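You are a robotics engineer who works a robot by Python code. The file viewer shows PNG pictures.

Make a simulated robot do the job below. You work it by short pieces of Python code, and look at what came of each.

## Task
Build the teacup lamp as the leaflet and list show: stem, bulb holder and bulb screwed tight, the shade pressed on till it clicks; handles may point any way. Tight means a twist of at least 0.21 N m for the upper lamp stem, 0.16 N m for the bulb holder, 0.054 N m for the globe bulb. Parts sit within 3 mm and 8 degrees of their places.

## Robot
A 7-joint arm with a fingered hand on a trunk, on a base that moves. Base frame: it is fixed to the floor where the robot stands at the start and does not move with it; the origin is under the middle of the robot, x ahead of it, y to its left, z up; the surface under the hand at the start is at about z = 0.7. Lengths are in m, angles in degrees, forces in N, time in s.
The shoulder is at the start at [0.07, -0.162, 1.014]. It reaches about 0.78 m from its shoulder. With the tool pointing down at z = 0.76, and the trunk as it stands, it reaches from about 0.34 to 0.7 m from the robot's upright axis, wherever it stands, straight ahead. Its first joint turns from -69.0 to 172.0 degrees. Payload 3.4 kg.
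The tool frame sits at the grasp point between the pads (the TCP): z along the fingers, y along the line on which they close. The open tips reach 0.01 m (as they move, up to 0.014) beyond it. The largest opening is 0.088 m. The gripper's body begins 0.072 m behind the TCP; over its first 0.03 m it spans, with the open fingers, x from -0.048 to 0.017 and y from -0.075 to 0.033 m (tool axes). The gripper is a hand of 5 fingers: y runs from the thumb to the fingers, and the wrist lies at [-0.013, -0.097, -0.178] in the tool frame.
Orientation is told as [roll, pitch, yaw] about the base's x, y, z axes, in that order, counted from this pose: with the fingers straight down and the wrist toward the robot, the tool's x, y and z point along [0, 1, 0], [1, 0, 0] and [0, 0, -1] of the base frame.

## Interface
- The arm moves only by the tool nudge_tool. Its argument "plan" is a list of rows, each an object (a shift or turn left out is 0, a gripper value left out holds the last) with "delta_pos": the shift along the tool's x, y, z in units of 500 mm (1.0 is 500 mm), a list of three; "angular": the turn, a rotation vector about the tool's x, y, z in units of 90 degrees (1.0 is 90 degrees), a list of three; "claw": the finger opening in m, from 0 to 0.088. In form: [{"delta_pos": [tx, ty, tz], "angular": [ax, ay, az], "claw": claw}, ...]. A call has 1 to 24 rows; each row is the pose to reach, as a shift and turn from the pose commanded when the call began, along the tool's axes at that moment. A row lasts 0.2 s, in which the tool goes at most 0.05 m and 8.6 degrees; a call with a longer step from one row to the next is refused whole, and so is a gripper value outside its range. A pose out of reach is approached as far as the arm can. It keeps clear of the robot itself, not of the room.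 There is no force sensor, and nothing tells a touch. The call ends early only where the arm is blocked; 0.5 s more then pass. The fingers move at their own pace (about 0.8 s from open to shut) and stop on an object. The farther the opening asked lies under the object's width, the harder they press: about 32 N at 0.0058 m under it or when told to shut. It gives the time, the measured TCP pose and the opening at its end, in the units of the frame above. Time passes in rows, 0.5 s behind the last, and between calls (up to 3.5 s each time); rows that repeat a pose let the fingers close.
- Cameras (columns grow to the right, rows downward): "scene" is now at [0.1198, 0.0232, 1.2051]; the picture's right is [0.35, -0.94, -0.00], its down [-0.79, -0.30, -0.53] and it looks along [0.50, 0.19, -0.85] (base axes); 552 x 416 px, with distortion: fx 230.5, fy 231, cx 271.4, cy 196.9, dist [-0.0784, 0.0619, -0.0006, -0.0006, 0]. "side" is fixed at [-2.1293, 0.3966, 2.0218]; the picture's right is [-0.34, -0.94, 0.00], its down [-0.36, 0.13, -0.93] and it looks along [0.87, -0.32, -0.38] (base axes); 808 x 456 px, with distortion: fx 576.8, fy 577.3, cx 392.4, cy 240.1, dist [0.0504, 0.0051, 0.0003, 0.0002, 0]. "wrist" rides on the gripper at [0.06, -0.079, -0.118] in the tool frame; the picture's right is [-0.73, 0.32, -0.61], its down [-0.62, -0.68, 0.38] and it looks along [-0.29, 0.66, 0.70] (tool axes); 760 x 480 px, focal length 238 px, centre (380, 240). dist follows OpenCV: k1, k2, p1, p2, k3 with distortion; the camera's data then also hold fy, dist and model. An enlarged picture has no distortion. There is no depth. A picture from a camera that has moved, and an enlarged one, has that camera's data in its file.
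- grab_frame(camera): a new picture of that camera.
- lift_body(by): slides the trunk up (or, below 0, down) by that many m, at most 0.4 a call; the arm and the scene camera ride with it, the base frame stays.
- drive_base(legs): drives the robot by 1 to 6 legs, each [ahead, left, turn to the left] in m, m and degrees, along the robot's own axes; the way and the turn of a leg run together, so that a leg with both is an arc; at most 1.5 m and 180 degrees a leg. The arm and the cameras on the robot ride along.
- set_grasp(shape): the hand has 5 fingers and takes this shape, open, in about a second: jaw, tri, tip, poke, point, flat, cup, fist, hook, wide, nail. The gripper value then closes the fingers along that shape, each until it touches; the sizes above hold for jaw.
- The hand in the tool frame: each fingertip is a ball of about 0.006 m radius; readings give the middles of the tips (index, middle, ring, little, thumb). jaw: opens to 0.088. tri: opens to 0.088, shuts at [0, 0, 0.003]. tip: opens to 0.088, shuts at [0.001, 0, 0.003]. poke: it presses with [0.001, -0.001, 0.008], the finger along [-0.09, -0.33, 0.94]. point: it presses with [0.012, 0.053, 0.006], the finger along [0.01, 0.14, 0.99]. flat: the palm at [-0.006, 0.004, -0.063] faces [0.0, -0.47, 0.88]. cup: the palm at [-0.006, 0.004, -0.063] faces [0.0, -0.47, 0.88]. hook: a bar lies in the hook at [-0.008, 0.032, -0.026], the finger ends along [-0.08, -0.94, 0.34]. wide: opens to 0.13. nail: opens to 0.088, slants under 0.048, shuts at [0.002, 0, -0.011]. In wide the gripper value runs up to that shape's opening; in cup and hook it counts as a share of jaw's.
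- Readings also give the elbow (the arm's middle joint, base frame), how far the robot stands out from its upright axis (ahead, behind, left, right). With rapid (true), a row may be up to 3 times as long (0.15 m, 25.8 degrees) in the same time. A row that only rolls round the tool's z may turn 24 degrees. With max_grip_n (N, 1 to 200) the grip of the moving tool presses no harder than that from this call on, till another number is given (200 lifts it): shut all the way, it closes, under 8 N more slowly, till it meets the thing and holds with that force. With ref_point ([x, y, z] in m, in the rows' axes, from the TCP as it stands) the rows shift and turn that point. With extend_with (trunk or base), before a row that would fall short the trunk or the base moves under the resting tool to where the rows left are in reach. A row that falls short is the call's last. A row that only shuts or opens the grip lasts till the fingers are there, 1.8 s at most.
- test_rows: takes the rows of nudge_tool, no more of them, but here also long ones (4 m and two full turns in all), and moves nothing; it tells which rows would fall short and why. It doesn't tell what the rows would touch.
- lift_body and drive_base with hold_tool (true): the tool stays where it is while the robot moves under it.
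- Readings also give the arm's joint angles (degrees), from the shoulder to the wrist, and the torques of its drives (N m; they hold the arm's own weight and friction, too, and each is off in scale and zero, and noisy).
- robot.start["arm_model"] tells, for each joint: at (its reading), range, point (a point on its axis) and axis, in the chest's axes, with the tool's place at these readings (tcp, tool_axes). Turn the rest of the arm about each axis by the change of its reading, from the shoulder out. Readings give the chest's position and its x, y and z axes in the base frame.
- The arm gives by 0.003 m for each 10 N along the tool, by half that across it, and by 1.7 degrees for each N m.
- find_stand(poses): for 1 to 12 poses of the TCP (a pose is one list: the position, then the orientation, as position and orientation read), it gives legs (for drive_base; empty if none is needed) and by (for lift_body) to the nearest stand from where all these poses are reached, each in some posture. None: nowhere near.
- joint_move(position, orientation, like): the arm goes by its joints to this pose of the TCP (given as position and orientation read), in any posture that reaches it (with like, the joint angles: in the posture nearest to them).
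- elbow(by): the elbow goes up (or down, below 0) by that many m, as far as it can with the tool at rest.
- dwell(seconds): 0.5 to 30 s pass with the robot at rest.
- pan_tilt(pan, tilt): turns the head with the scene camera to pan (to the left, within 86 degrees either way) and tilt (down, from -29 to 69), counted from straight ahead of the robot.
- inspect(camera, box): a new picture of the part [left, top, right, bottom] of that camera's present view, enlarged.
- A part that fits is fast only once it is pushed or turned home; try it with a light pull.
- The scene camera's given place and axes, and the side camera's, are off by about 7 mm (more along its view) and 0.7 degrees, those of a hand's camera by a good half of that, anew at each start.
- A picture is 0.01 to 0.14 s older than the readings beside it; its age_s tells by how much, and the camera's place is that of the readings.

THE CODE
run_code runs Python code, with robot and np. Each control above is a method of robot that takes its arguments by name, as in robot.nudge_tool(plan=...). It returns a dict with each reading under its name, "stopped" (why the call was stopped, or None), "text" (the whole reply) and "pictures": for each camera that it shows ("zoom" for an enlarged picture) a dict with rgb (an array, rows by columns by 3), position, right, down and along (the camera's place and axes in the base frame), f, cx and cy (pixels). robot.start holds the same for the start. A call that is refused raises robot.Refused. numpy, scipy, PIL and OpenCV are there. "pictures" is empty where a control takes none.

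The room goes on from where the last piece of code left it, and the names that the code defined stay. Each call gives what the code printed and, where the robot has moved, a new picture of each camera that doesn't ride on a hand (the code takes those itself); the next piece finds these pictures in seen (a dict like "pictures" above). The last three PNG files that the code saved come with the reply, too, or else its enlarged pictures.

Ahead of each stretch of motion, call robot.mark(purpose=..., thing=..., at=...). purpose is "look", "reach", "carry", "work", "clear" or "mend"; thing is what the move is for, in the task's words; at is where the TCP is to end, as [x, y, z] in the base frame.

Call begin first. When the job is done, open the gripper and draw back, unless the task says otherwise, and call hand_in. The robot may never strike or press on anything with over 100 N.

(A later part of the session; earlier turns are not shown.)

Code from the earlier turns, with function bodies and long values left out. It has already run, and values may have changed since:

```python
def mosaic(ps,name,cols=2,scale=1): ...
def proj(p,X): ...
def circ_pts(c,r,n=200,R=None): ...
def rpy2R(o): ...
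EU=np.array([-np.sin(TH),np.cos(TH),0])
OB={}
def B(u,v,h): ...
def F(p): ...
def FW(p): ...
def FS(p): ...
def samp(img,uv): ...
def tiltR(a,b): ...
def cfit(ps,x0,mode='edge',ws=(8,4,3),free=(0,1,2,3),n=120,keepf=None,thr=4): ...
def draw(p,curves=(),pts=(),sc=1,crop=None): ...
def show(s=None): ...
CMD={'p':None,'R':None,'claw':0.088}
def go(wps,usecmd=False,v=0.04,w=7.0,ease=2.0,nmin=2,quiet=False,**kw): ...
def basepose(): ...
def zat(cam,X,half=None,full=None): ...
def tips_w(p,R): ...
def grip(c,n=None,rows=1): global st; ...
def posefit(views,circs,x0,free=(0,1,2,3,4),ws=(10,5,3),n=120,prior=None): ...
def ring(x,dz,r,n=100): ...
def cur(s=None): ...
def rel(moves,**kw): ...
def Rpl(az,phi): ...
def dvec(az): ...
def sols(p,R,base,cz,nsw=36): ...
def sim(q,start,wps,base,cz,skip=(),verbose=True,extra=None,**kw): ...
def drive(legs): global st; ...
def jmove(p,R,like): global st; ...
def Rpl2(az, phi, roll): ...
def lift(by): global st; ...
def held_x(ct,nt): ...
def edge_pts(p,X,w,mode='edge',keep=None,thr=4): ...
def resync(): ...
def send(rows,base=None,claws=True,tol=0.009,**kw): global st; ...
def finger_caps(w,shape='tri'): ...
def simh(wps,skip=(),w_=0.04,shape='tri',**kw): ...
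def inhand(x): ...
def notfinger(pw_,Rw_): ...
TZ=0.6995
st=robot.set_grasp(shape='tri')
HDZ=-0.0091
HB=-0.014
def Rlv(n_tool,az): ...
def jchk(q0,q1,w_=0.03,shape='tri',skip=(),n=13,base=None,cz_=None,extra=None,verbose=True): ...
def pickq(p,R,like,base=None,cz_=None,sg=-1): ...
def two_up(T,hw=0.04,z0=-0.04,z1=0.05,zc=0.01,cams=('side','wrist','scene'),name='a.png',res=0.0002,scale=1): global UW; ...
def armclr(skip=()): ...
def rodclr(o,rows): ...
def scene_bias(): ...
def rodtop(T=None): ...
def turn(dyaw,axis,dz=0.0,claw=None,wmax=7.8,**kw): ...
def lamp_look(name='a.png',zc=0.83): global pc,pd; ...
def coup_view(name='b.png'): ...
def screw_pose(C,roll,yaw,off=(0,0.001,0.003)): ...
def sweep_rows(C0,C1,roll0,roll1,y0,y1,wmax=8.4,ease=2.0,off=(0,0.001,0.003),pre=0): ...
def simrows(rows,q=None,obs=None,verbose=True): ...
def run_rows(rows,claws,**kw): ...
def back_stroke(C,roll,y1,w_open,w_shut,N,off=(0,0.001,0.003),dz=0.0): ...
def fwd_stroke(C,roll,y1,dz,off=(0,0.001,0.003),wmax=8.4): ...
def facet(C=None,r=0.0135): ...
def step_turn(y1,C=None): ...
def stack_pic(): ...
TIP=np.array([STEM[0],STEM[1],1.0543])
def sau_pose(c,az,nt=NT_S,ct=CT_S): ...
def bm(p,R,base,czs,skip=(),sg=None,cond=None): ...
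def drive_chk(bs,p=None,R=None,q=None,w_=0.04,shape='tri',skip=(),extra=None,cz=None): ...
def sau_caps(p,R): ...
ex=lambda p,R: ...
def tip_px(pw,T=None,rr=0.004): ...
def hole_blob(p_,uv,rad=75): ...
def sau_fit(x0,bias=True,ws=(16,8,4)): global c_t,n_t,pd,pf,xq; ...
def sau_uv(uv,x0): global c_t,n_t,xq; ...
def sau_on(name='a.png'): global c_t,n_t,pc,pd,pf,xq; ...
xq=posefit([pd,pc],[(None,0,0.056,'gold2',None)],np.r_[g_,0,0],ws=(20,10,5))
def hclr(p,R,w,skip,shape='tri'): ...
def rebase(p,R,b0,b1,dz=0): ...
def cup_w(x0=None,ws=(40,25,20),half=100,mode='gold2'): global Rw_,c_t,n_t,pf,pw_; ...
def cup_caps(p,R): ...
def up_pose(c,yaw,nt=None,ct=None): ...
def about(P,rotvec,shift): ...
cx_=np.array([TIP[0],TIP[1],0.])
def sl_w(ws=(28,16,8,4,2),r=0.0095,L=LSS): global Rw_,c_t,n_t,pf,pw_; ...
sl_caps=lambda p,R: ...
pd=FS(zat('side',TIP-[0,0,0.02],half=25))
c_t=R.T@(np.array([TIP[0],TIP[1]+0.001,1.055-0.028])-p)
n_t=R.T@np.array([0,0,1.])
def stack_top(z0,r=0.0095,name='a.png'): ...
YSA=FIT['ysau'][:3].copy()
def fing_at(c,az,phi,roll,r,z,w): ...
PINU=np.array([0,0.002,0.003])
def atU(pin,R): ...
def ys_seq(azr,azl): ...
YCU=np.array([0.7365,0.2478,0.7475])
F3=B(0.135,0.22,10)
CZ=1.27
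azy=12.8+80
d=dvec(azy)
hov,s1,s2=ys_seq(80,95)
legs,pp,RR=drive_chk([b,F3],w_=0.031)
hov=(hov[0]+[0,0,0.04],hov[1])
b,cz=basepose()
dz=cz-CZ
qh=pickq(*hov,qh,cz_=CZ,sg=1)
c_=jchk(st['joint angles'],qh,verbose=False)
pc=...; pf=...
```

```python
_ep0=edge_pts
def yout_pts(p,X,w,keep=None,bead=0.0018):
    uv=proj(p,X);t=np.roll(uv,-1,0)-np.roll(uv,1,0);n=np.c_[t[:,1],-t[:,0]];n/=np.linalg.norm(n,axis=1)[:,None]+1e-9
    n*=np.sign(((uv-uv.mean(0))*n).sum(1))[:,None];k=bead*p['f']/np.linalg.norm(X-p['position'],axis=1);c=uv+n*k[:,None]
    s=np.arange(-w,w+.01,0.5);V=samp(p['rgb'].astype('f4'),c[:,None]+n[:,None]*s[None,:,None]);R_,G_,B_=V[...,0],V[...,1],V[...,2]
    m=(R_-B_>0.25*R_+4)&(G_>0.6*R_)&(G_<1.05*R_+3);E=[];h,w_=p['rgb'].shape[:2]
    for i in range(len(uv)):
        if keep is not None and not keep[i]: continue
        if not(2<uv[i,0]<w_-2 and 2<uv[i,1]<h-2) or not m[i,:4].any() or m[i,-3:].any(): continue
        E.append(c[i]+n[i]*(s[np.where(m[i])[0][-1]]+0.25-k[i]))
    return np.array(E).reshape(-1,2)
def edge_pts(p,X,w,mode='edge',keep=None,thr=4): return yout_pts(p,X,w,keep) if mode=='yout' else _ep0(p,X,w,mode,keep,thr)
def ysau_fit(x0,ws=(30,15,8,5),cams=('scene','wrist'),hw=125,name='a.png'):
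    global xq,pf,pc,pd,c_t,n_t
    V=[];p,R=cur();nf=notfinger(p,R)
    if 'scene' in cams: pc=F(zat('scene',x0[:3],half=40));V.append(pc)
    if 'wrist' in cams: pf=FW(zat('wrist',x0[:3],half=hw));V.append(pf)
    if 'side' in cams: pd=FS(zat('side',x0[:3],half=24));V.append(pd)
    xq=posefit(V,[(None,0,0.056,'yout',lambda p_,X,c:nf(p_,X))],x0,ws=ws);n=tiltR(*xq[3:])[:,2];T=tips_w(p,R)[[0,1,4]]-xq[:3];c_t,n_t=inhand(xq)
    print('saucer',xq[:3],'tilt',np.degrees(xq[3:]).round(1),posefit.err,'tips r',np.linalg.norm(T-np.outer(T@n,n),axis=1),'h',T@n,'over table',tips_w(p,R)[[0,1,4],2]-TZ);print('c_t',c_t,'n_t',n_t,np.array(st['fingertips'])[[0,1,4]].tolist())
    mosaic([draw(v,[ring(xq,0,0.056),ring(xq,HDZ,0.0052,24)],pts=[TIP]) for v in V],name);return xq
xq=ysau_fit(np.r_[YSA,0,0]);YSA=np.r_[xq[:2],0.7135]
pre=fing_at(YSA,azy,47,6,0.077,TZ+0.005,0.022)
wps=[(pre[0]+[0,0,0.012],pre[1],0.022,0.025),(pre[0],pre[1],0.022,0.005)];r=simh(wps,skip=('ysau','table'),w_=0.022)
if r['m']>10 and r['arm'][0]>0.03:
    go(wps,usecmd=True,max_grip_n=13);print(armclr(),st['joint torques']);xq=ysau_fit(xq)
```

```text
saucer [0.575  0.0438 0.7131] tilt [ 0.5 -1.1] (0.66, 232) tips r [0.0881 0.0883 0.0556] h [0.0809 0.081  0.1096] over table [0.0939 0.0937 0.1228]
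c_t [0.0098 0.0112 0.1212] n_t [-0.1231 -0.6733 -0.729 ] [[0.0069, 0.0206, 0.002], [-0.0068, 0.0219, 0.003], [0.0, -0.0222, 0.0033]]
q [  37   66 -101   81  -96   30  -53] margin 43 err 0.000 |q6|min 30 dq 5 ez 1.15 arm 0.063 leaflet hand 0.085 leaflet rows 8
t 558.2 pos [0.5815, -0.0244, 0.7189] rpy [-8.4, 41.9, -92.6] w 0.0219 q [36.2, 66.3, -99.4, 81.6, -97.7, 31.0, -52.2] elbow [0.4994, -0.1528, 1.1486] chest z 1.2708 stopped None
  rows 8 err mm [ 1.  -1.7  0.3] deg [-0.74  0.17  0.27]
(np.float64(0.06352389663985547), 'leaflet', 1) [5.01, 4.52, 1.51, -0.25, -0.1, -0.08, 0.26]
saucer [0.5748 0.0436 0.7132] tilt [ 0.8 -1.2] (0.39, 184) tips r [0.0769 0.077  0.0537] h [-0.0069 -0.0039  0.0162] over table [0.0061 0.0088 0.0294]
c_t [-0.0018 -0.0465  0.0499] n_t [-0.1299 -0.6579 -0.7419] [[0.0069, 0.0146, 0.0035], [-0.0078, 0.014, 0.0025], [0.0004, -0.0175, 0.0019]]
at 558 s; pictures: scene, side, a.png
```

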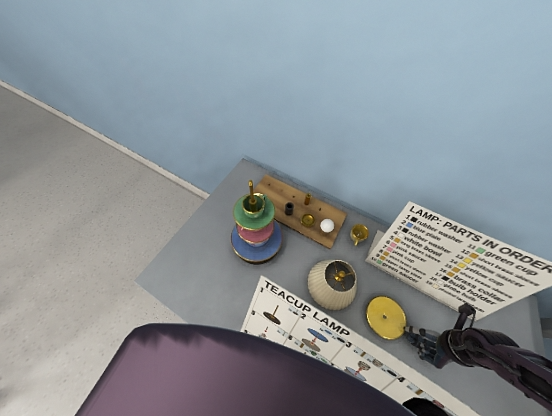

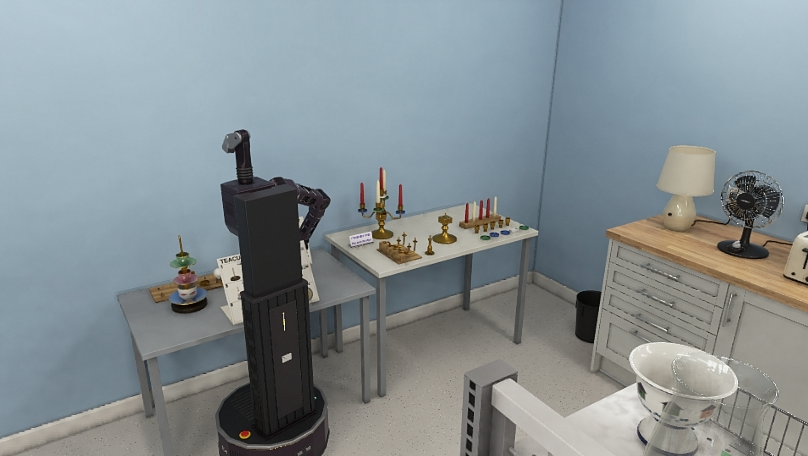

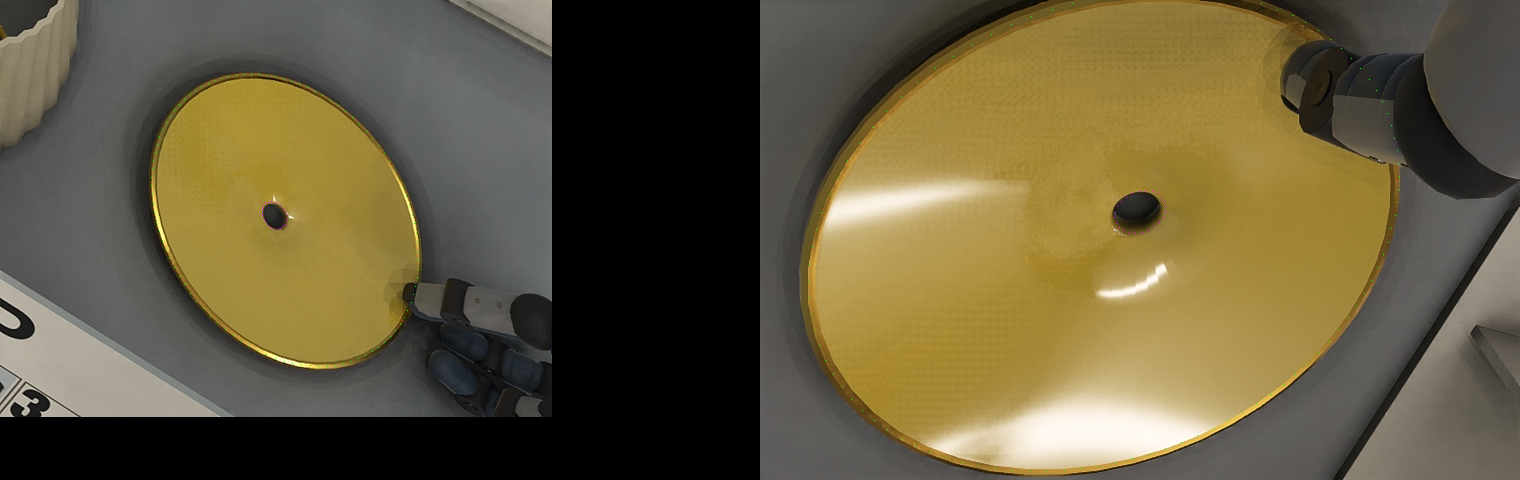

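```python
send([(CMD['p']+d*0.049,CMD['R'],0.022)],(CMD['p'],CMD['R']),claws=False);show()
xq=ysau_fit(np.r_[YSA+d*0.018,0,0],ws=(50,30,15,8,5),hw=150)
```

```text
t 558.9 pos [0.5789, 0.0219, 0.7225] rpy [-8.4, 41.9, -92.6] w 0.0231 q [38.2, 63.3, -99.1, 86.6, -107.6, 34.9, -39.1] elbow [0.5063, -0.141, 1.1372] chest z 1.2717 stopped None
saucer [0.5755 0.0639 0.7151] tilt [-1.4 -0.1] (0.2, 193) tips r [0.0518 0.0529 0.0278] h [-0.0096 -0.008   0.0171] over table [0.0073 0.0088 0.0334]
c_t [ 0.0005 -0.0257  0.0335] n_t [-0.1079 -0.6864 -0.7192] [[0.0074, 0.0177, 0.0044], [-0.0073, 0.0182, 0.004], [0.0004, -0.0175, 0.0019]]
at 559 s; pictures: scene, side, a.png
```

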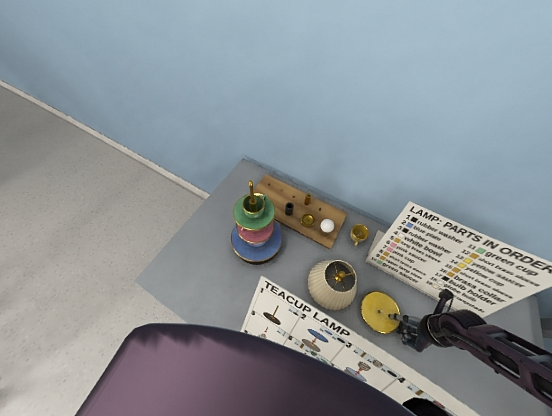

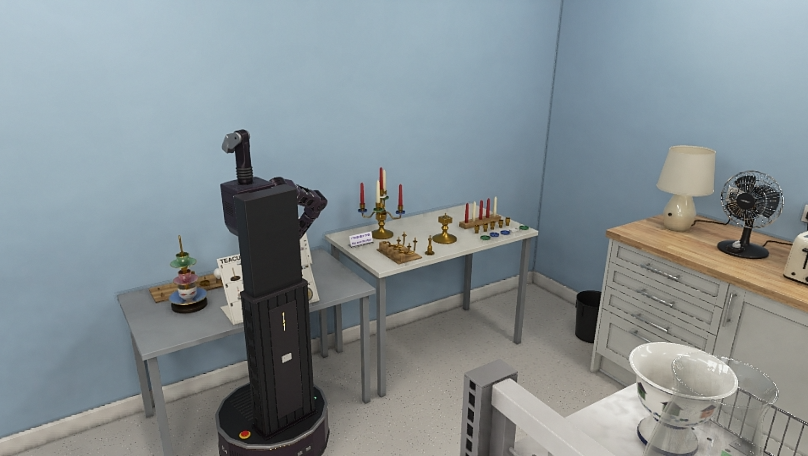

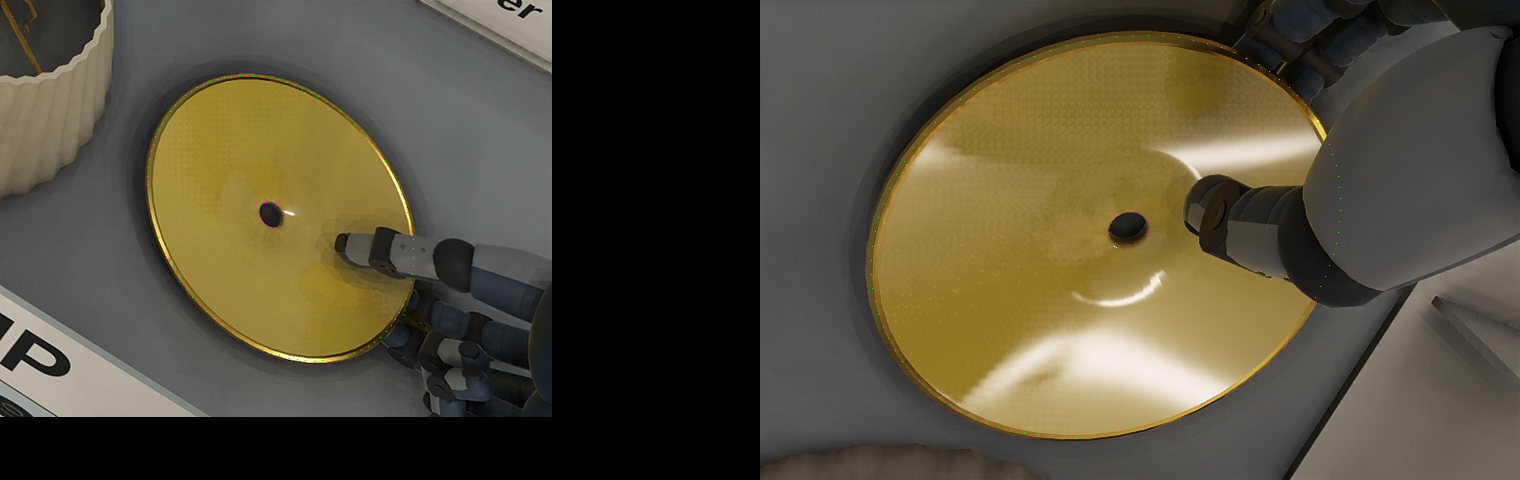

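```python
grip(0,13);xq=ysau_fit(xq+[0,0,0.003,0,0],ws=(50,30,15,8,5),hw=150)
```

```text
grip w 0.0013 tips [[0.0078, 0.0035, 0.0037], [-0.0085, 0.0044, 0.0037], [-0.0213, -0.0047, -0.0496], [-0.0298, -0.0078, -0.0545], [0.0003, -0.0065, 0.0023]] stopped None
saucer [0.5754 0.0738 0.7175] tilt [-6.4  1.1] (0.22, 186) tips r [0.0491 0.0502 0.0432] h [-0.0075 -0.0068  0.0016] over table [0.0158 0.0169 0.0244]
c_t [ 0.0008 -0.0334  0.0361] n_t [-0.0819 -0.7564 -0.6489] [[0.0078, 0.0035, 0.0037], [-0.0085, 0.0044, 0.0037], [0.0003, -0.0065, 0.0023]]
at 561 s; pictures: scene, side, a.png
```

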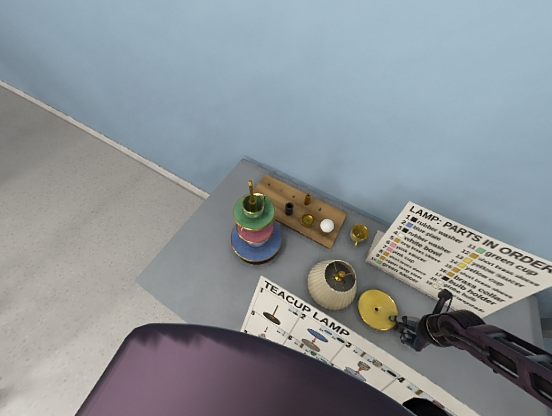

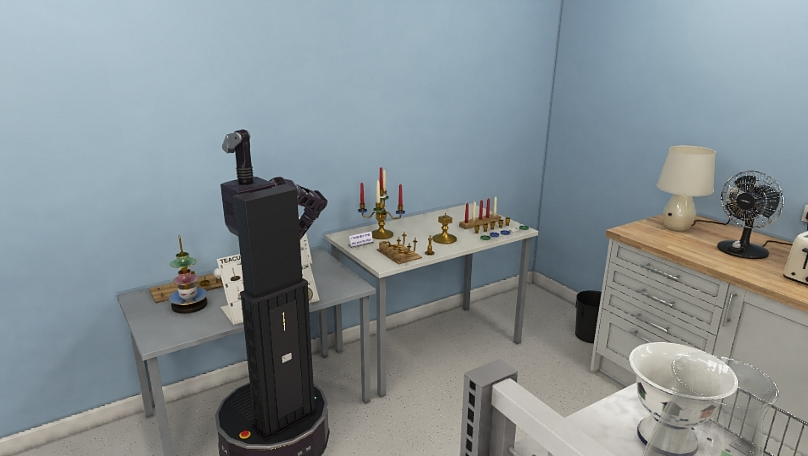

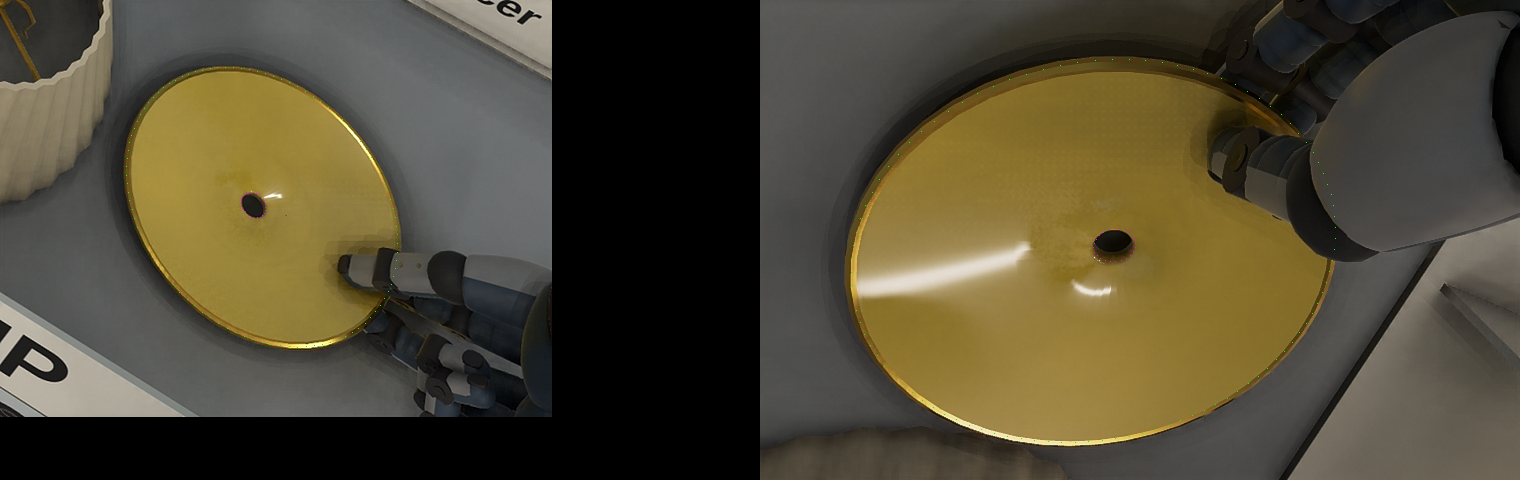

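```python
pin=CMD['p']+CMD['R']@PINU
wps=[atU(pin-d*0.002+[0,0,0.007],Rpl2(azy,38,5))+(None,0.01),atU(pin-d*0.009+[0,0,0.024],Rpl2(azy,20,3))+(None,0.012),atU(pin-d*0.018+[0,0,0.055],Rpl2(azy,6,1))+(None,0.02)]
r=simh(wps,skip=('ysau',),w_=0.004,w=5)
if r['m']>10 and r['arm'][0]>0.03:
    robot.mark(purpose="carry",thing="yellow saucer",at=[0.495,0.446,0.985])
    go(wps,usecmd=True,w=5);print(armclr())
    n_t=Rpl(0,5).T@np.array([0,0,1.]);c_t=Rpl(0,5).T@np.array([0.049,0,0.0]);xq=ysau_fit(held_x(c_t,n_t),ws=(70,45,25,12,6),hw=160)
```

```text
q [   4   63  -59   63  -24   48 -136] margin 33 err 0.000 |q6|min 24 dq 16 ez 1.11 arm 0.053 leaflet hand 0.004 table rows 11
t 563.4 pos [0.5777, 0.0059, 0.7729] rpy [-9.9, 83.9, -97.0] w 0.0001 q [2.9, 63.4, -57.6, 64.2, -26.1, 47.8, -134.7] elbow [0.4402, -0.1749, 1.1112] chest z 1.2712 stopped None
  rows 11 err mm [-0.5  0.   0.4] deg [-0.03  0.04  0.16]
(np.float64(0.07465452811553383), 'leaflet', 1)
saucer [0.5788 0.0562 0.7778] tilt [1.1 0.8] (0.21, 194) tips r [0.0481 0.0484 0.0459] h [-0.0078 -0.0074  0.0031] over table [0.0696 0.0701 0.0805]
c_t [ 0.0038 -0.0106  0.049 ] n_t [-0.0046 -0.9922 -0.1246] [[0.0058, 0.0031, 0.0023], [-0.0074, 0.0027, 0.0032], [0.0006, -0.0079, 0.0032]]
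at 563 s; pictures: scene, side, a.png
```

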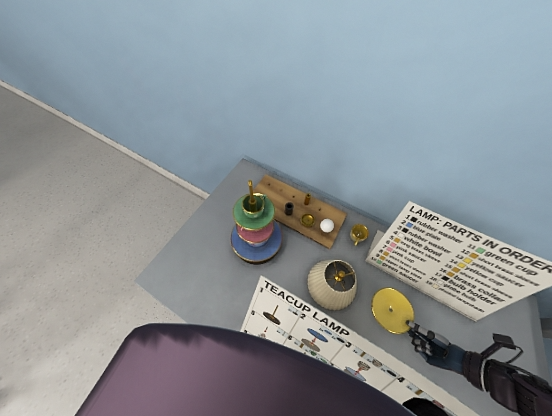

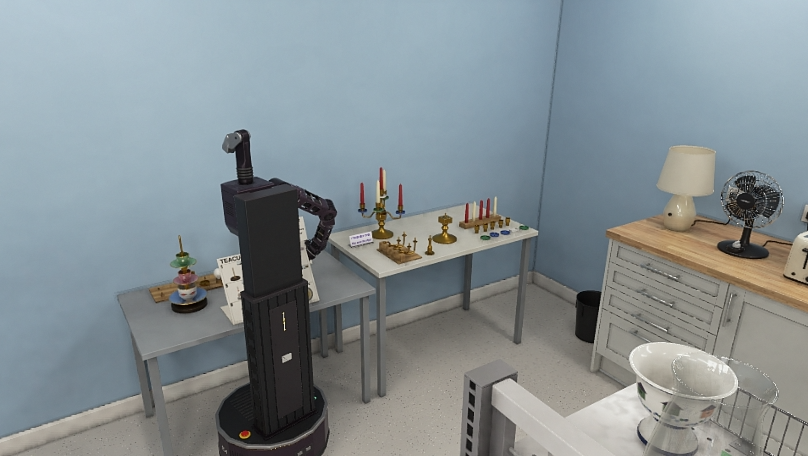

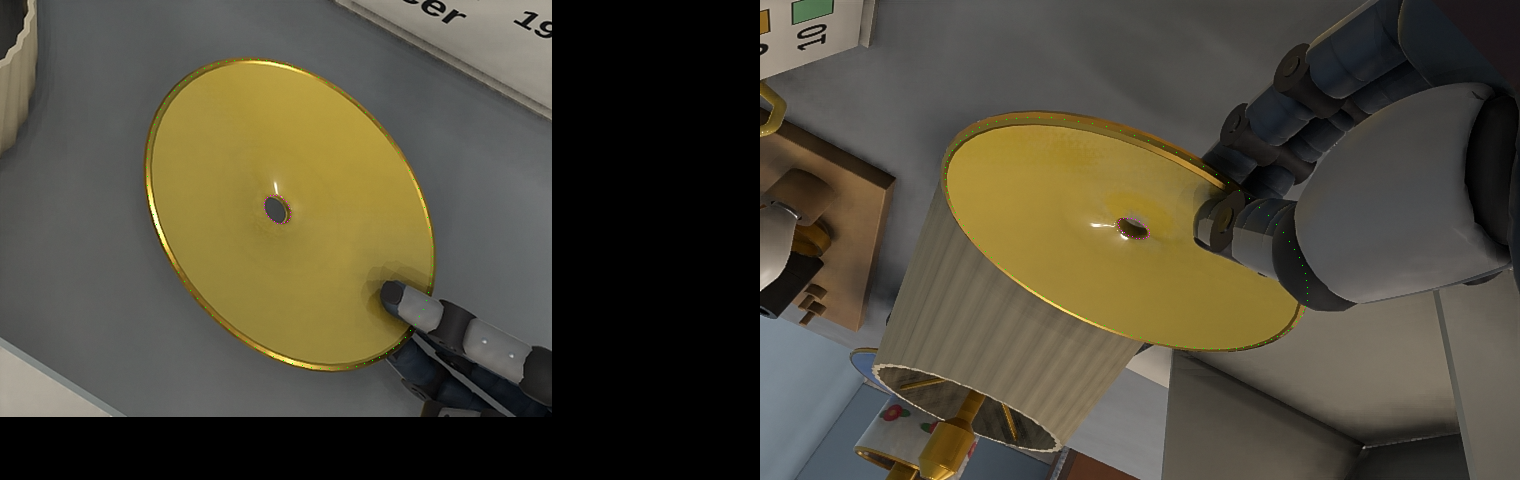

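```python
OB.pop('ysau',None);b,cz=basepose();lift(1.43-cz);xq=ysau_fit(held_x(c_t,n_t),hw=160)
azl=12.8+92;tg=sau_pose(TIP+[0,0,0.014+0.007],azl,n_t,c_t);dl=dvec(azl);p0=CMD['p']
wps=[(np.array([0.555,0.15,1.03]),Rlv(n_t,(azy+azl)/2)),(tg[0]-dl*0.12+[0,0,0.012],tg[1]),(tg[0]-dl*0.02+[0,0,0.008],tg[1]),tg+(None,0.012)]
b,cz=basepose();r=sim(st['joint angles'],(CMD['p'],CMD['R']),wps,b,cz,extra=lambda p,R:finger_caps(0.004)(p,R)+sau_caps(p,R),v=0.035,w=5)
r2=sim(r['q'],r['end'],[(tg[0]-[0,0,0.09],tg[1])],b,cz,skip=('rod','stem','lamp'),extra=finger_caps(0.02))
if r['m']>10 and r['hand'][0]>0.004 and r2['m']>10:
    go(wps,usecmd=True,v=0.035,w=5);xq=ysau_fit(held_x(c_t,n_t),cams=('scene','side'));n=tiltR(*xq[3:])[:,2];print('foot-tip',(xq[:3]+n*HB-TIP)*1e3)
    two_up(TIP,hw=0.03,z0=-0.04,z1=0.04,zc=0.005,res=0.000125,name='b.png')
```

```text
t 566.1 pos [0.5782, 0.0056, 0.9287] rpy [-9.9, 83.9, -96.5] w 0.0001 q [4.0, 63.9, -59.7, 64.4, -24.5, 47.3, -135.6] elbow [0.4412, -0.173, 1.2714] chest z 1.4288 stopped None
saucer [0.578  0.0557 0.9342] tilt [ 1.9 -2.6] (0.21, 170) tips r [0.0484 0.0487 0.0472] h [-0.007  -0.0081  0.0038] over table [0.2264 0.2246 0.2369]
c_t [ 0.0025 -0.0106  0.0493] n_t [-0.0663 -0.9885 -0.1358] [[0.0077, 0.0026, 0.0025], [-0.0073, 0.0046, 0.0034], [0.0003, -0.0078, 0.0021]]
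q [  48   30  -87  106 -123   38   -5] margin 27 err 0.000 |q6|min 23 dq 14 ez 1.24 arm 0.119 leaflet hand 0.011 rod rows 18
q [  43   25  -93   88 -116   25  -19] margin 39 err 0.000 |q6|min 25 dq 6 ez 1.21 arm 0.146 leaflet hand 0.013 gcupL rows 5
t 570.1 pos [0.4923, 0.4407, 1.0688] rpy [-27.0, 81.3, -102.5] w 0.0001 q [45.1, 29.4, -84.0, 106.2, -122.7, 40.3, -7.6] elbow [0.5483, 0.0259, 1.2293] chest z 1.4283 stopped None
  rows 18 err mm [-0.  -0.1 -2.7] deg [0.05 0.15 0.02]
saucer [0.4825 0.4902 1.0715] tilt [-1.1  1.3] (0.25, 174) tips r [0.0478 0.048  0.047 ] h [-0.0065 -0.008   0.0043] over table [0.366  0.3649 0.3769]
c_t [ 0.0025 -0.0094  0.0489] n_t [-0.0414 -0.9917 -0.1215] [[0.0077, 0.0026, 0.0025], [-0.0073, 0.0046, 0.0034], [0.0013, -0.0079, 0.0018]]
foot-tip [-0.3174 -0.9072  3.2138]
side l [ 0.04 -1.  ] elev 20.3
wrist l [0.8 0.6] elev 30.5
scene l [ 0.78 -0.62] elev 61.5
at 570 s; pictures: scene, side, a.png, b.png
```

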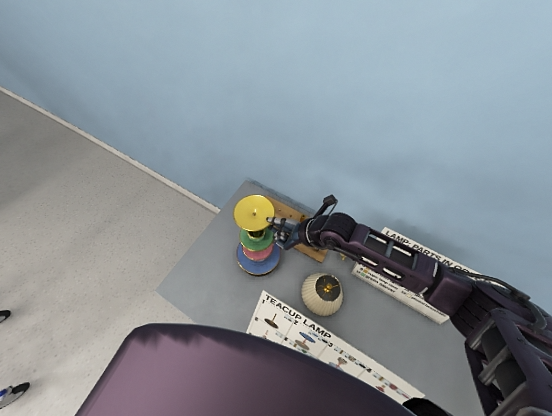

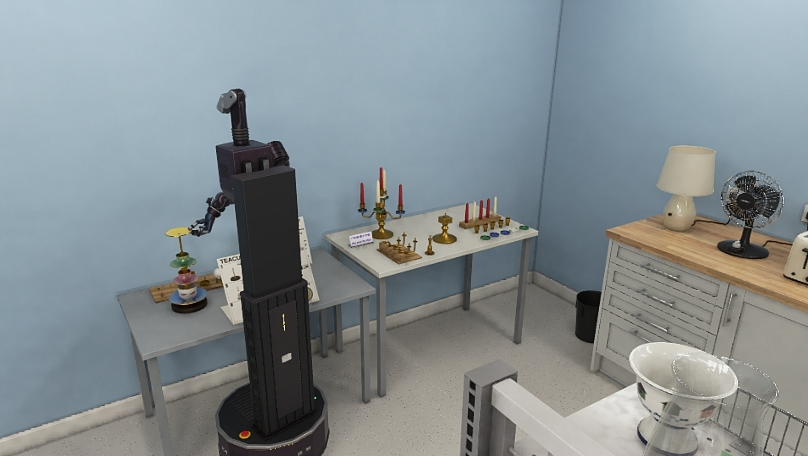

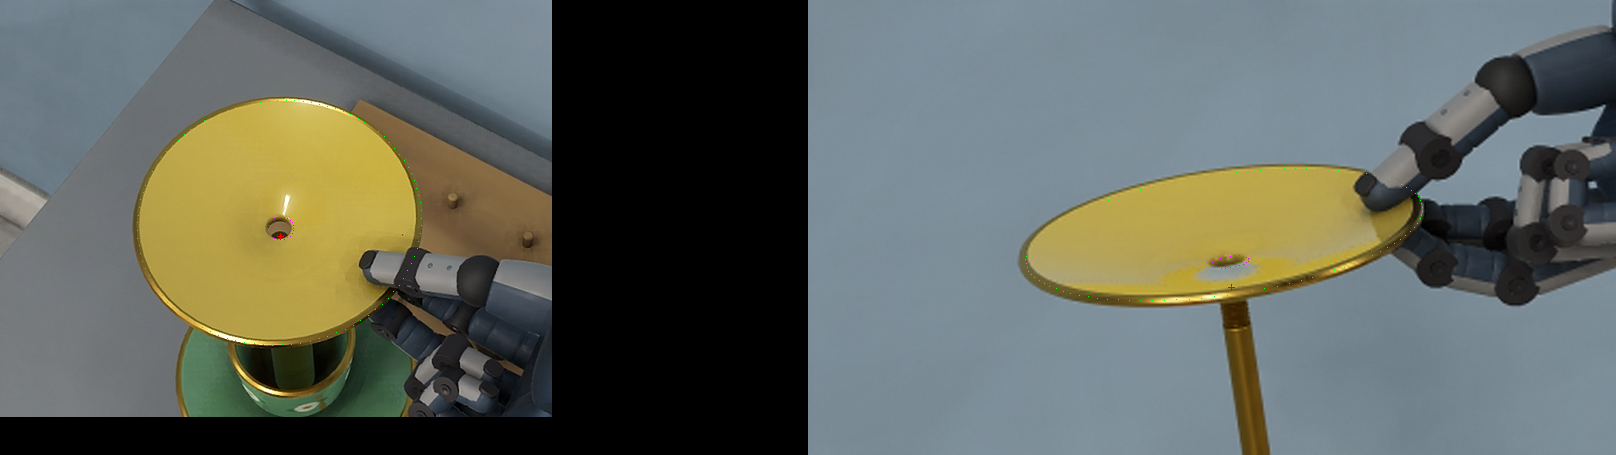

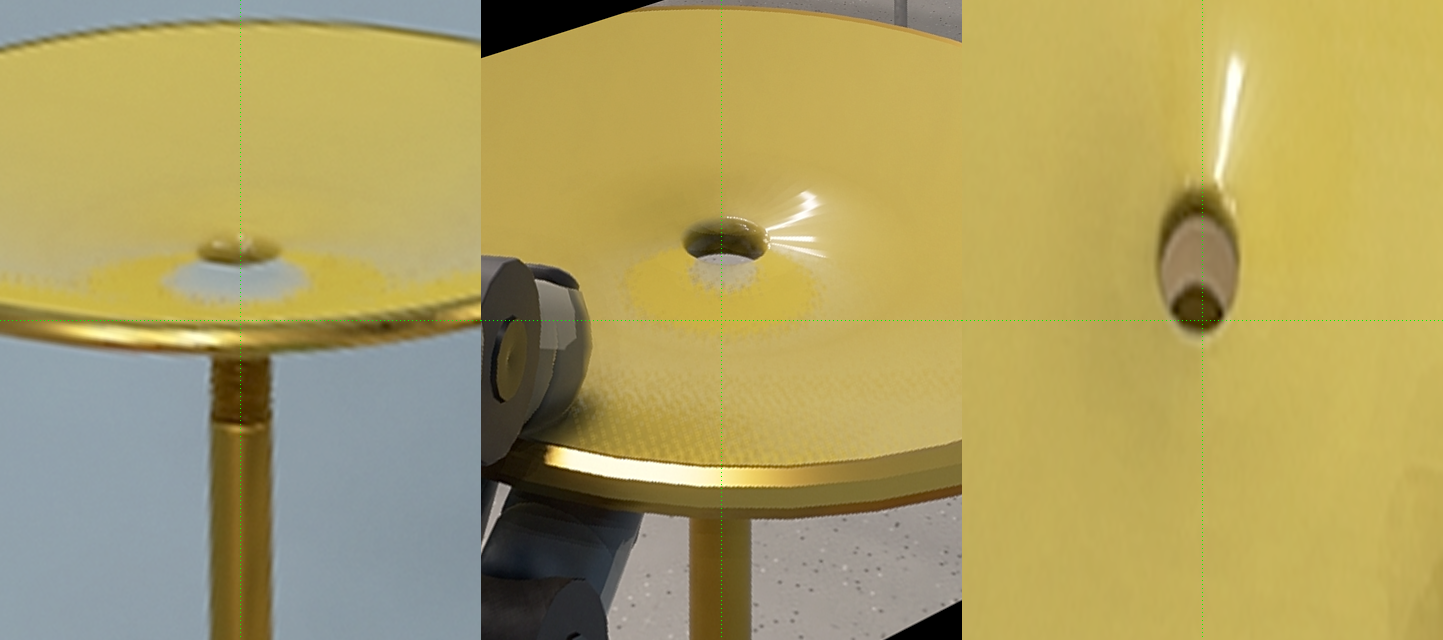

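```python
rel([[-0.0003,-0.0003,-0.02]],v=0.005)
xq=ysau_fit(held_x(c_t,n_t),cams=('scene','side'));n=tiltR(*xq[3:])[:,2];print('foot-tip',(xq[:3]+n*HB-TIP)*1e3)
```

```text
t 571.7 pos [0.4929, 0.4415, 1.051] rpy [-27.1, 81.3, -102.6] w 0.0001 q [43.7, 28.8, -84.8, 103.3, -122.5, 38.1, -9.9] elbow [0.542, 0.0281, 1.2264] chest z 1.4283 stopped None
  rows 7 err mm [-0.   0.3 -0.6] deg [0.02 0.22 0.04]
saucer [0.4821 0.4897 1.0541] tilt [-1.1  1.4] (0.25, 168) tips r [0.0473 0.0474 0.0464] h [-0.0068 -0.0083  0.0039] over table [0.3482 0.3471 0.3591]
c_t [ 0.0022 -0.0097  0.0483] n_t [-0.0415 -0.9916 -0.1227] [[0.0077, 0.0026, 0.0025], [-0.0073, 0.0046, 0.0034], [0.0013, -0.0079, 0.0018]]
foot-tip [ -0.763   -1.3964 -14.2307]
at 572 s; pictures: scene, side, a.png
```

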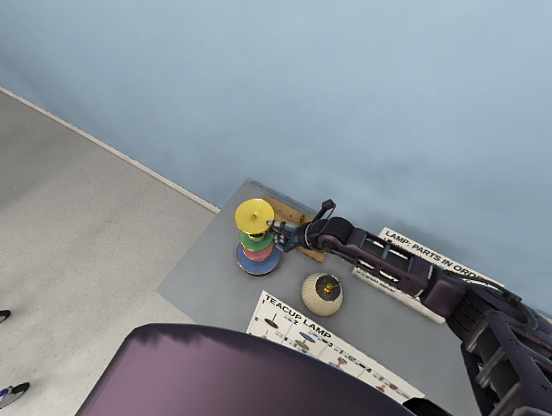

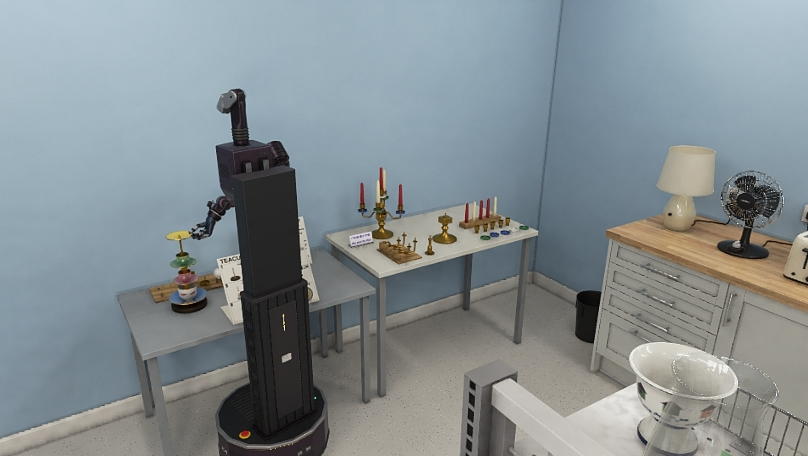

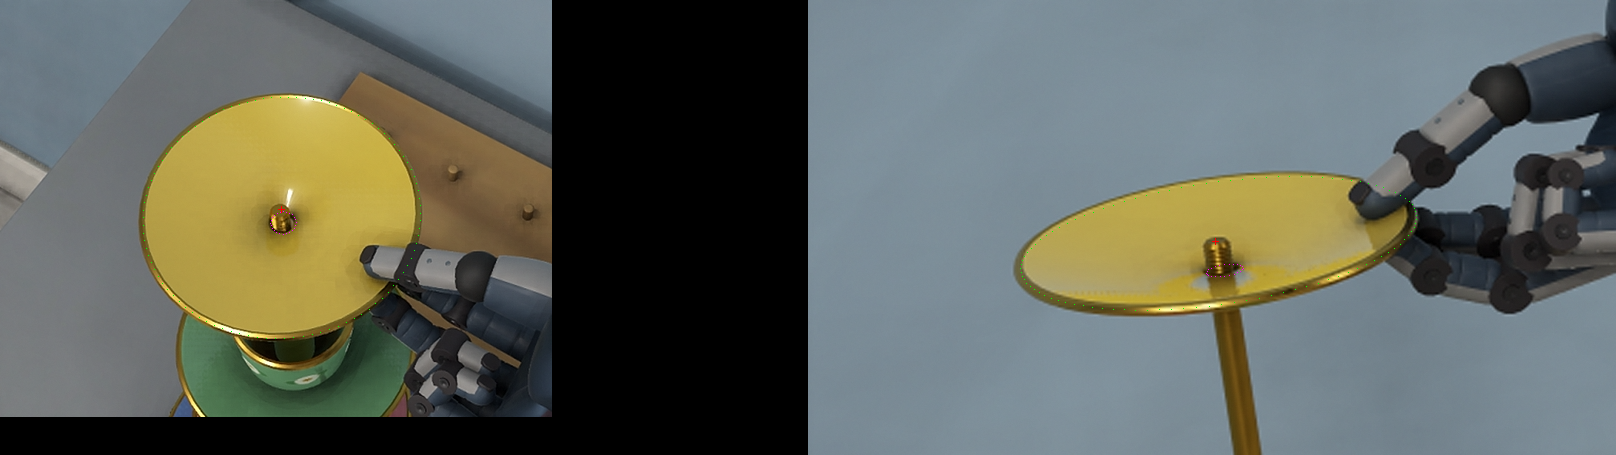

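```python
go([(CMD['p']+[0,0.0005,-0.052],None,None,0.018),(CMD['p']+[0,0.0005,-0.0655],None,None,0.006)],usecmd=True)
xq=ysau_fit(held_x(c_t,n_t),cams=('scene','side'));n=tiltR(*xq[3:])[:,2];print('foot over sleeve',(xq[2]-0.014-0.9718)*1e3,hclr(*cur(),0.02,('stem','lamp','rod')))
```

```text
t 573.8 pos [0.4911, 0.4409, 0.984] rpy [-27.0, 81.3, -102.5] w 0.0001 q [39.9, 25.0, -88.2, 89.7, -117.0, 29.0, -21.5] elbow [0.5277, 0.0377, 1.2012] chest z 1.4283 stopped None
  rows 8 err mm [-0.8 -0.6 -2.2] deg [0.01 0.13 0.05]
saucer [0.482  0.4899 0.9875] tilt [-1.3  1.7] (0.28, 160) tips r [0.0475 0.0478 0.0468] h [-0.0075 -0.0091  0.0032] over table [0.281  0.28   0.2919]
c_t [ 0.003  -0.0104  0.0486] n_t [-0.0342 -0.992  -0.1211] [[0.0077, 0.0026, 0.0025], [-0.0073, 0.0046, 0.0034], [0.0013, -0.0079, 0.0018]]
foot over sleeve 1.6877008491797962 (np.float64(0.013802346497776351), 'gcupL', 5)
at 574 s; pictures: scene, side, a.png
```

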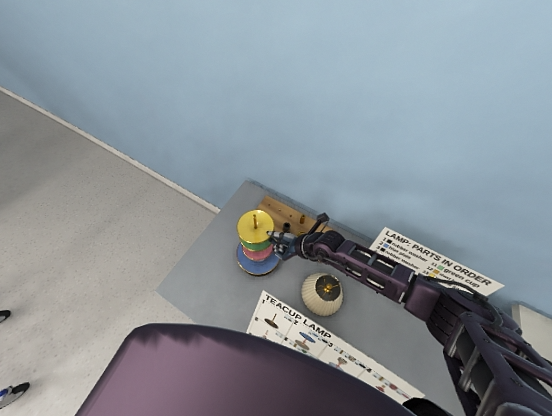

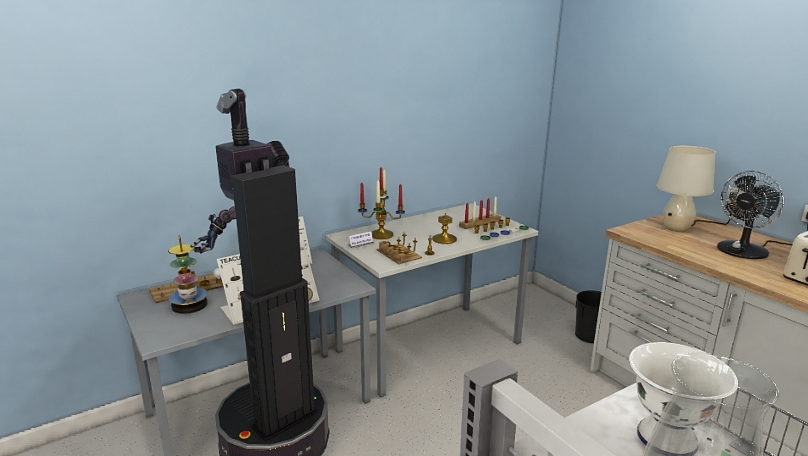

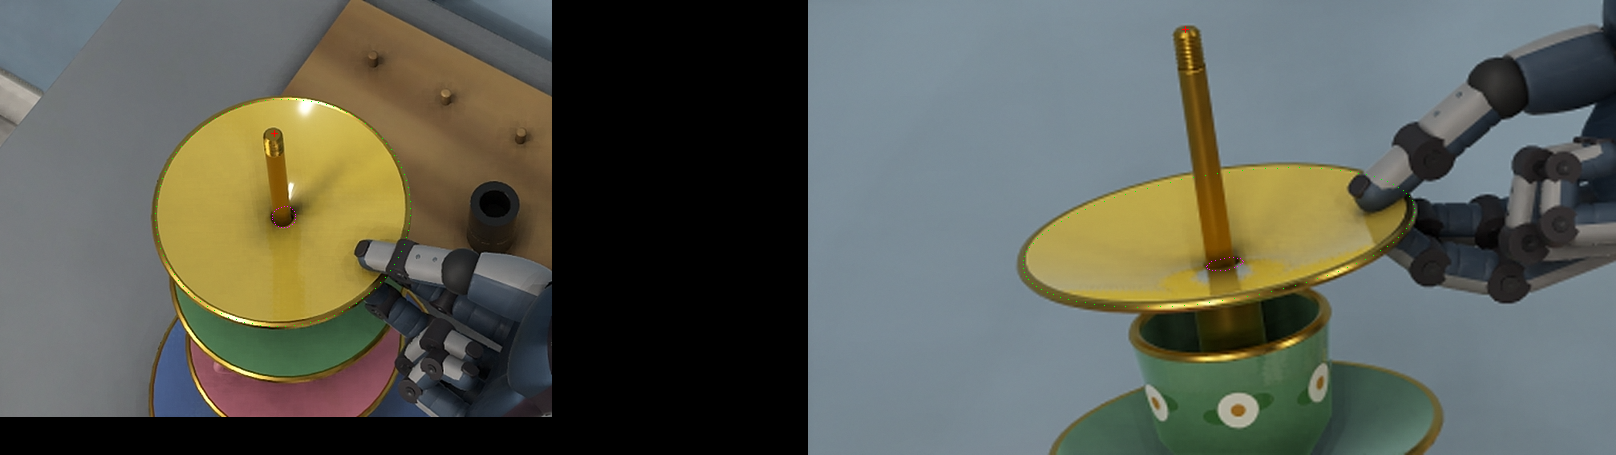

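```python
print('before: t',st['time'],cur()[0],'claw',CMD['claw'])
rel([[0,0,-0.0012]],v=0.002,ease=1,nmin=1)
p0=CMD['p'].copy()
robot.mark(purpose="clear",thing="yellow saucer",at=[float(x) for x in p0-dl*0.07])
grip(0.024,13)
rel([-dl*0.03+[0,0,0.002],-dl*0.07+[0,0,0.012]],v=0.02)
xq=ysau_fit(np.r_[TIP[0],TIP[1],0.9858,0,0],cams=('scene','side'))
```

```text
before: t 573.8 [0.4912 0.4411 0.984 ] claw 0
t 574.6 pos [0.4922, 0.4421, 0.9831] rpy [-27.0, 81.3, -102.5] w 0.0001 q [39.8, 24.7, -88.3, 89.2, -116.8, 28.8, -21.8] elbow [0.5276, 0.042, 1.2045] chest z 1.4283 stopped None
  rows 2 err mm [-0.   0.1 -2.1] deg [ 0.01  0.1  -0.01]
grip w 0.0253 tips [[0.0081, 0.0181, 0.0032], [-0.0076, 0.0186, 0.0028], [-0.0211, -0.0051, -0.048], [-0.0309, -0.0056, -0.053], [0.0, -0.0192, 0.0017]] stopped None
t 577.7 pos [0.509, 0.374, 0.995] rpy [-27.3, 81.4, -102.7] w 0.0253 q [41.5, 37.2, -90.7, 98.2, -110.5, 25.8, -27.2] elbow [0.5384, -0.0207, 1.2301] chest z 1.4279 stopped None
  rows 6 err mm [-1.4 -0.2 -2.3] deg [0.1  0.13 0.08]
saucer [0.4816 0.4909 0.9851] tilt [-0.2  0.4] (0.66, 182) tips r [0.1194 0.1204 0.1159] h [-0.0094 -0.0089  0.0282] over table [0.2763 0.277  0.314 ]
c_t [ 0.0038 -0.0068  0.1202] n_t [-0.0613 -0.9893 -0.1325] [[0.0081, 0.0181, 0.0032], [-0.0076, 0.0186, 0.0028], [0.0, -0.0192, 0.0017]]
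at 578 s; pictures: scene, side, a.png
```

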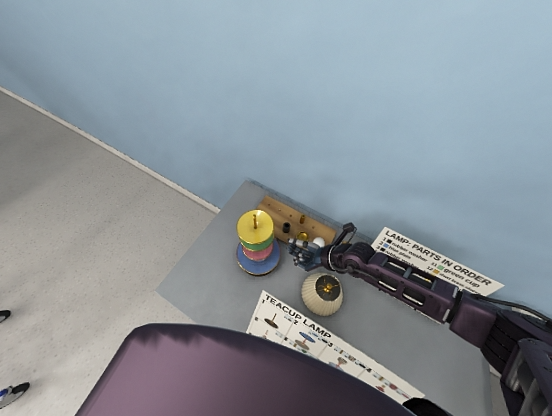

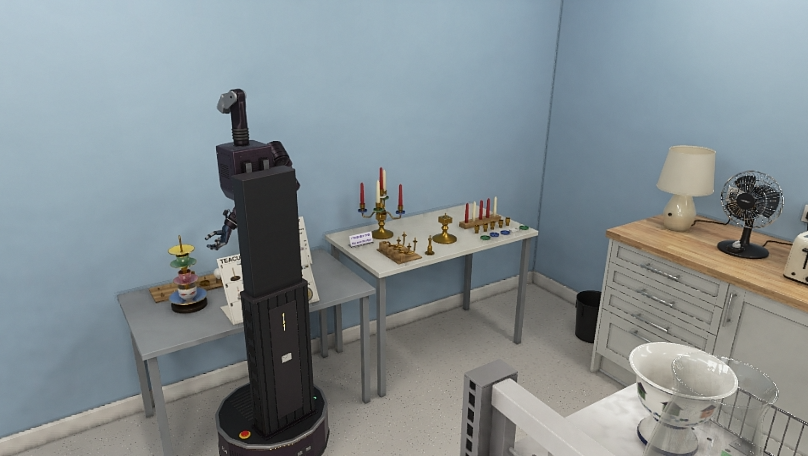

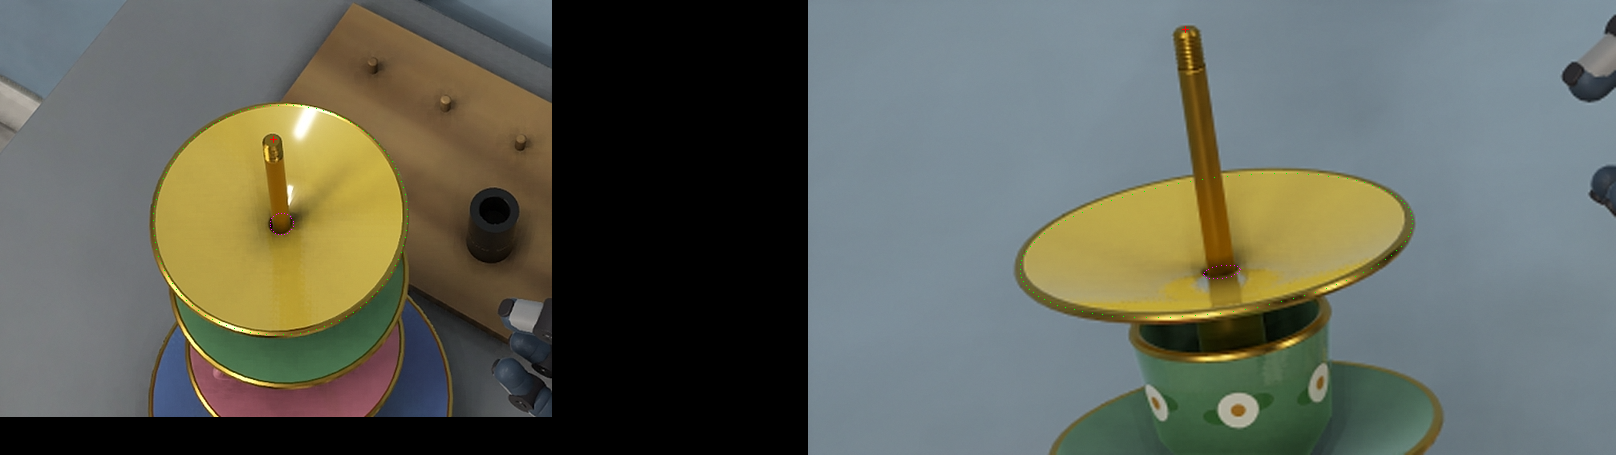

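```python
OB['ysauL']=np.vstack([circ_pts(cx_+[0,0,0.987],0.0575,60),circ_pts(cx_+[0,0,0.982],0.04,40),circ_pts(cx_+[0,0,0.978],0.022,20)])
b,cz=basepose()
for yr,roll in[(-62,3),(-52,3)]:
  for CZ in(1.26,1.30):
    Ry=rpy2R([roll,0,12.8+yr]);pg=YCU-[0,0,0.0085];ph=pg+[0,0,0.07]
    for x in sols(ph,Ry,b,CZ,36):
        if x[3]<12 or x[0][2]>0 or x[0][0]<30: continue
        r=sim(x[0],(ph,Ry),[(pg,Ry),(pg+[-0.01,0.02,0.09],Ry)],b,CZ,skip=('ycup',),extra=finger_caps(0.07),verbose=False)
        if r['err']>1e-3 or r['m']<10: continue
        e=(r['end'][0]+[0,0,1.43-CZ],Ry);o=[]
        for yl in(30,60):
            Rl=rpy2R([roll,0,12.8+yl]);r2=sim(r['q'],e,[(np.array([0.63,0.36,1.04]),rpy2R([roll,0,12.8+(yr+yl)/2+15])),(TIP+[0.04,-0.04,0.055],Rl),(TIP+[0,0,0.05],Rl),(TIP-[0,0,0.04],Rl)],b,1.43,skip=('ycup','rod'),verbose=False)
            o.append('m%.0f e%.3f %s'%(r2['m'],r2['err'],r2['q'].round().astype(int)))
        print(yr,CZ,x[0].round().astype(int),'m%.0f arm %.3f hand %.3f'%(r['m'],r['arm'][0],r['hand'][0]),*o)
```

```text
-52 1.3 [  70   14 -129   64   52  -66  143] m11 arm 0.106 hand 0.009 m11 e0.000 [  82  -12 -134   92   32  -58  122] m8 e0.000 [  86   -9 -139   92   21  -33  108]
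-52 1.3 [  70   14 -129   64 -128   66  -37] m11 arm 0.106 hand 0.009 m11 e0.000 [  82  -12 -134   92 -148   58  -58] m5 e0.000 [  86   -9 -138   92 -159   33  -73]
at 578 s; pictures: none, as the robot has not moved
```

```python
for yr,roll in[(-62,12),(-70,12),(-70,18),(-78,18)]:
  for CZ in(1.27,1.31):
    Ry=rpy2R([roll,0,12.8+yr]);pg=YCU-[0,0,0.0085];ph=pg+EU*0.015+[0,0,0.04];best=[]
    for x in sols(ph,Ry,b,CZ,36):
        if x[3]<12 or x[0][2]>0 or x[0][5]<0: continue
        r=sim(x[0],(ph,Ry),[(pg+[0,0,0.026],Ry),(pg,Ry),(pg+[0,0,0.012],Ry),(pg+EU*0.018+[0,0,0.035],Ry)],b,CZ,skip=('ycup',),extra=finger_caps(0.068),verbose=False,v=0.012)
        if r['err']>1e-3 or r['m']<10: continue
        e=(r['end'][0]+[0,0,1.43-CZ],Ry);o=[];ms=[]
        for yl in(30,60):
            Rl=rpy2R([roll-4,0,12.8+yl]);r2=sim(r['q'],e,[(np.array([0.68,0.33,0.97]),rpy2R([roll,0,12.8+yr+50])),(np.array([0.60,0.40,1.07]),rpy2R([roll,0,12.8+yl-15])),(TIP+[0.04,-0.04,0.055],Rl),(TIP+[0,0,0.05],Rl),(TIP-[0,0,0.04],Rl)],b,1.43,skip=('ycup','rod'),verbose=False)
            o.append('m%.0f e%.3f %s'%(r2['m'],r2['err'],r2['q'].round().astype(int)));ms.append(r2['m'])
        best.append((min(r['m'],max(ms)),' '.join(map(str,(yr,roll,CZ,x[0].round().astype(int),'m%.0f arm %.3f hand %.3f %s %d'%(r['m'],r['arm'][0],*r['hand']),*o)))))
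    for x in sorted(best)[::-1][:2]: print(x[1])
```

```text
-62 12 1.27 [  69   13 -128   64 -130   68  -21] m13 arm 0.085 hand 0.010 list 4 m7 e0.000 [  85  -13 -138   94 -152   52  -47] m0 e0.000 [  86   -8 -140   91 -164   27  -65]
-62 12 1.31 [  61    8 -128   51 -131   63  -24] m18 arm 0.085 hand 0.010 list 4 m7 e0.000 [  85  -13 -138   94 -152   52  -47] m0 e0.000 [  86   -8 -140   91 -164   27  -65]
-62 12 1.31 [  58   10 -118   51 -138   66  -28] m15 arm 0.085 hand 0.010 list 4 m6 e0.000 [  79   -8 -131   94 -153   56  -57] m0 e0.000 [  86   -8 -140   91 -164   27  -66]
-70 12 1.31 [  57    7 -117   45 -133   68  -26] m13 arm 0.091 hand 0.016 list 4 m9 e0.000 [  80   -8 -132   94 -153   55  -56] m0 e0.000 [  86   -8 -140   91 -164   27  -66]
-70 12 1.31 [  60    5 -127   45 -125   65  -23] m16 arm 0.091 hand 0.016 list 4 m8 e0.000 [  85  -14 -139   94 -152   52  -46] m0 e0.000 [  86   -8 -140   91 -164   27  -65]
-70 18 1.31 [  57   10 -118   51 -140   69  -17] m13 arm 0.078 hand 0.013 list 10 m2 e0.000 [  82   -8 -136   95 -159   49  -45] m0 e0.006 [  80    0 -131   89 -156   23  -82]
-70 18 1.31 [  60    7 -127   51 -133   65  -13] m16 arm 0.078 hand 0.013 list 10 m1 e0.000 [  87  -14 -143   95 -160   46  -34] m0 e0.006 [  80    0 -131   89 -156   23  -81]
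-78 18 1.31 [  59    4 -126   43 -127   67  -13] m14 arm 0.086 hand 0.011 list 10 m1 e0.000 [  87  -14 -143   95 -160   46  -34] m0 e0.003 [  83   -3 -135   89 -162   21  -72]
at 578 s; pictures: none, as the robot has not moved
```

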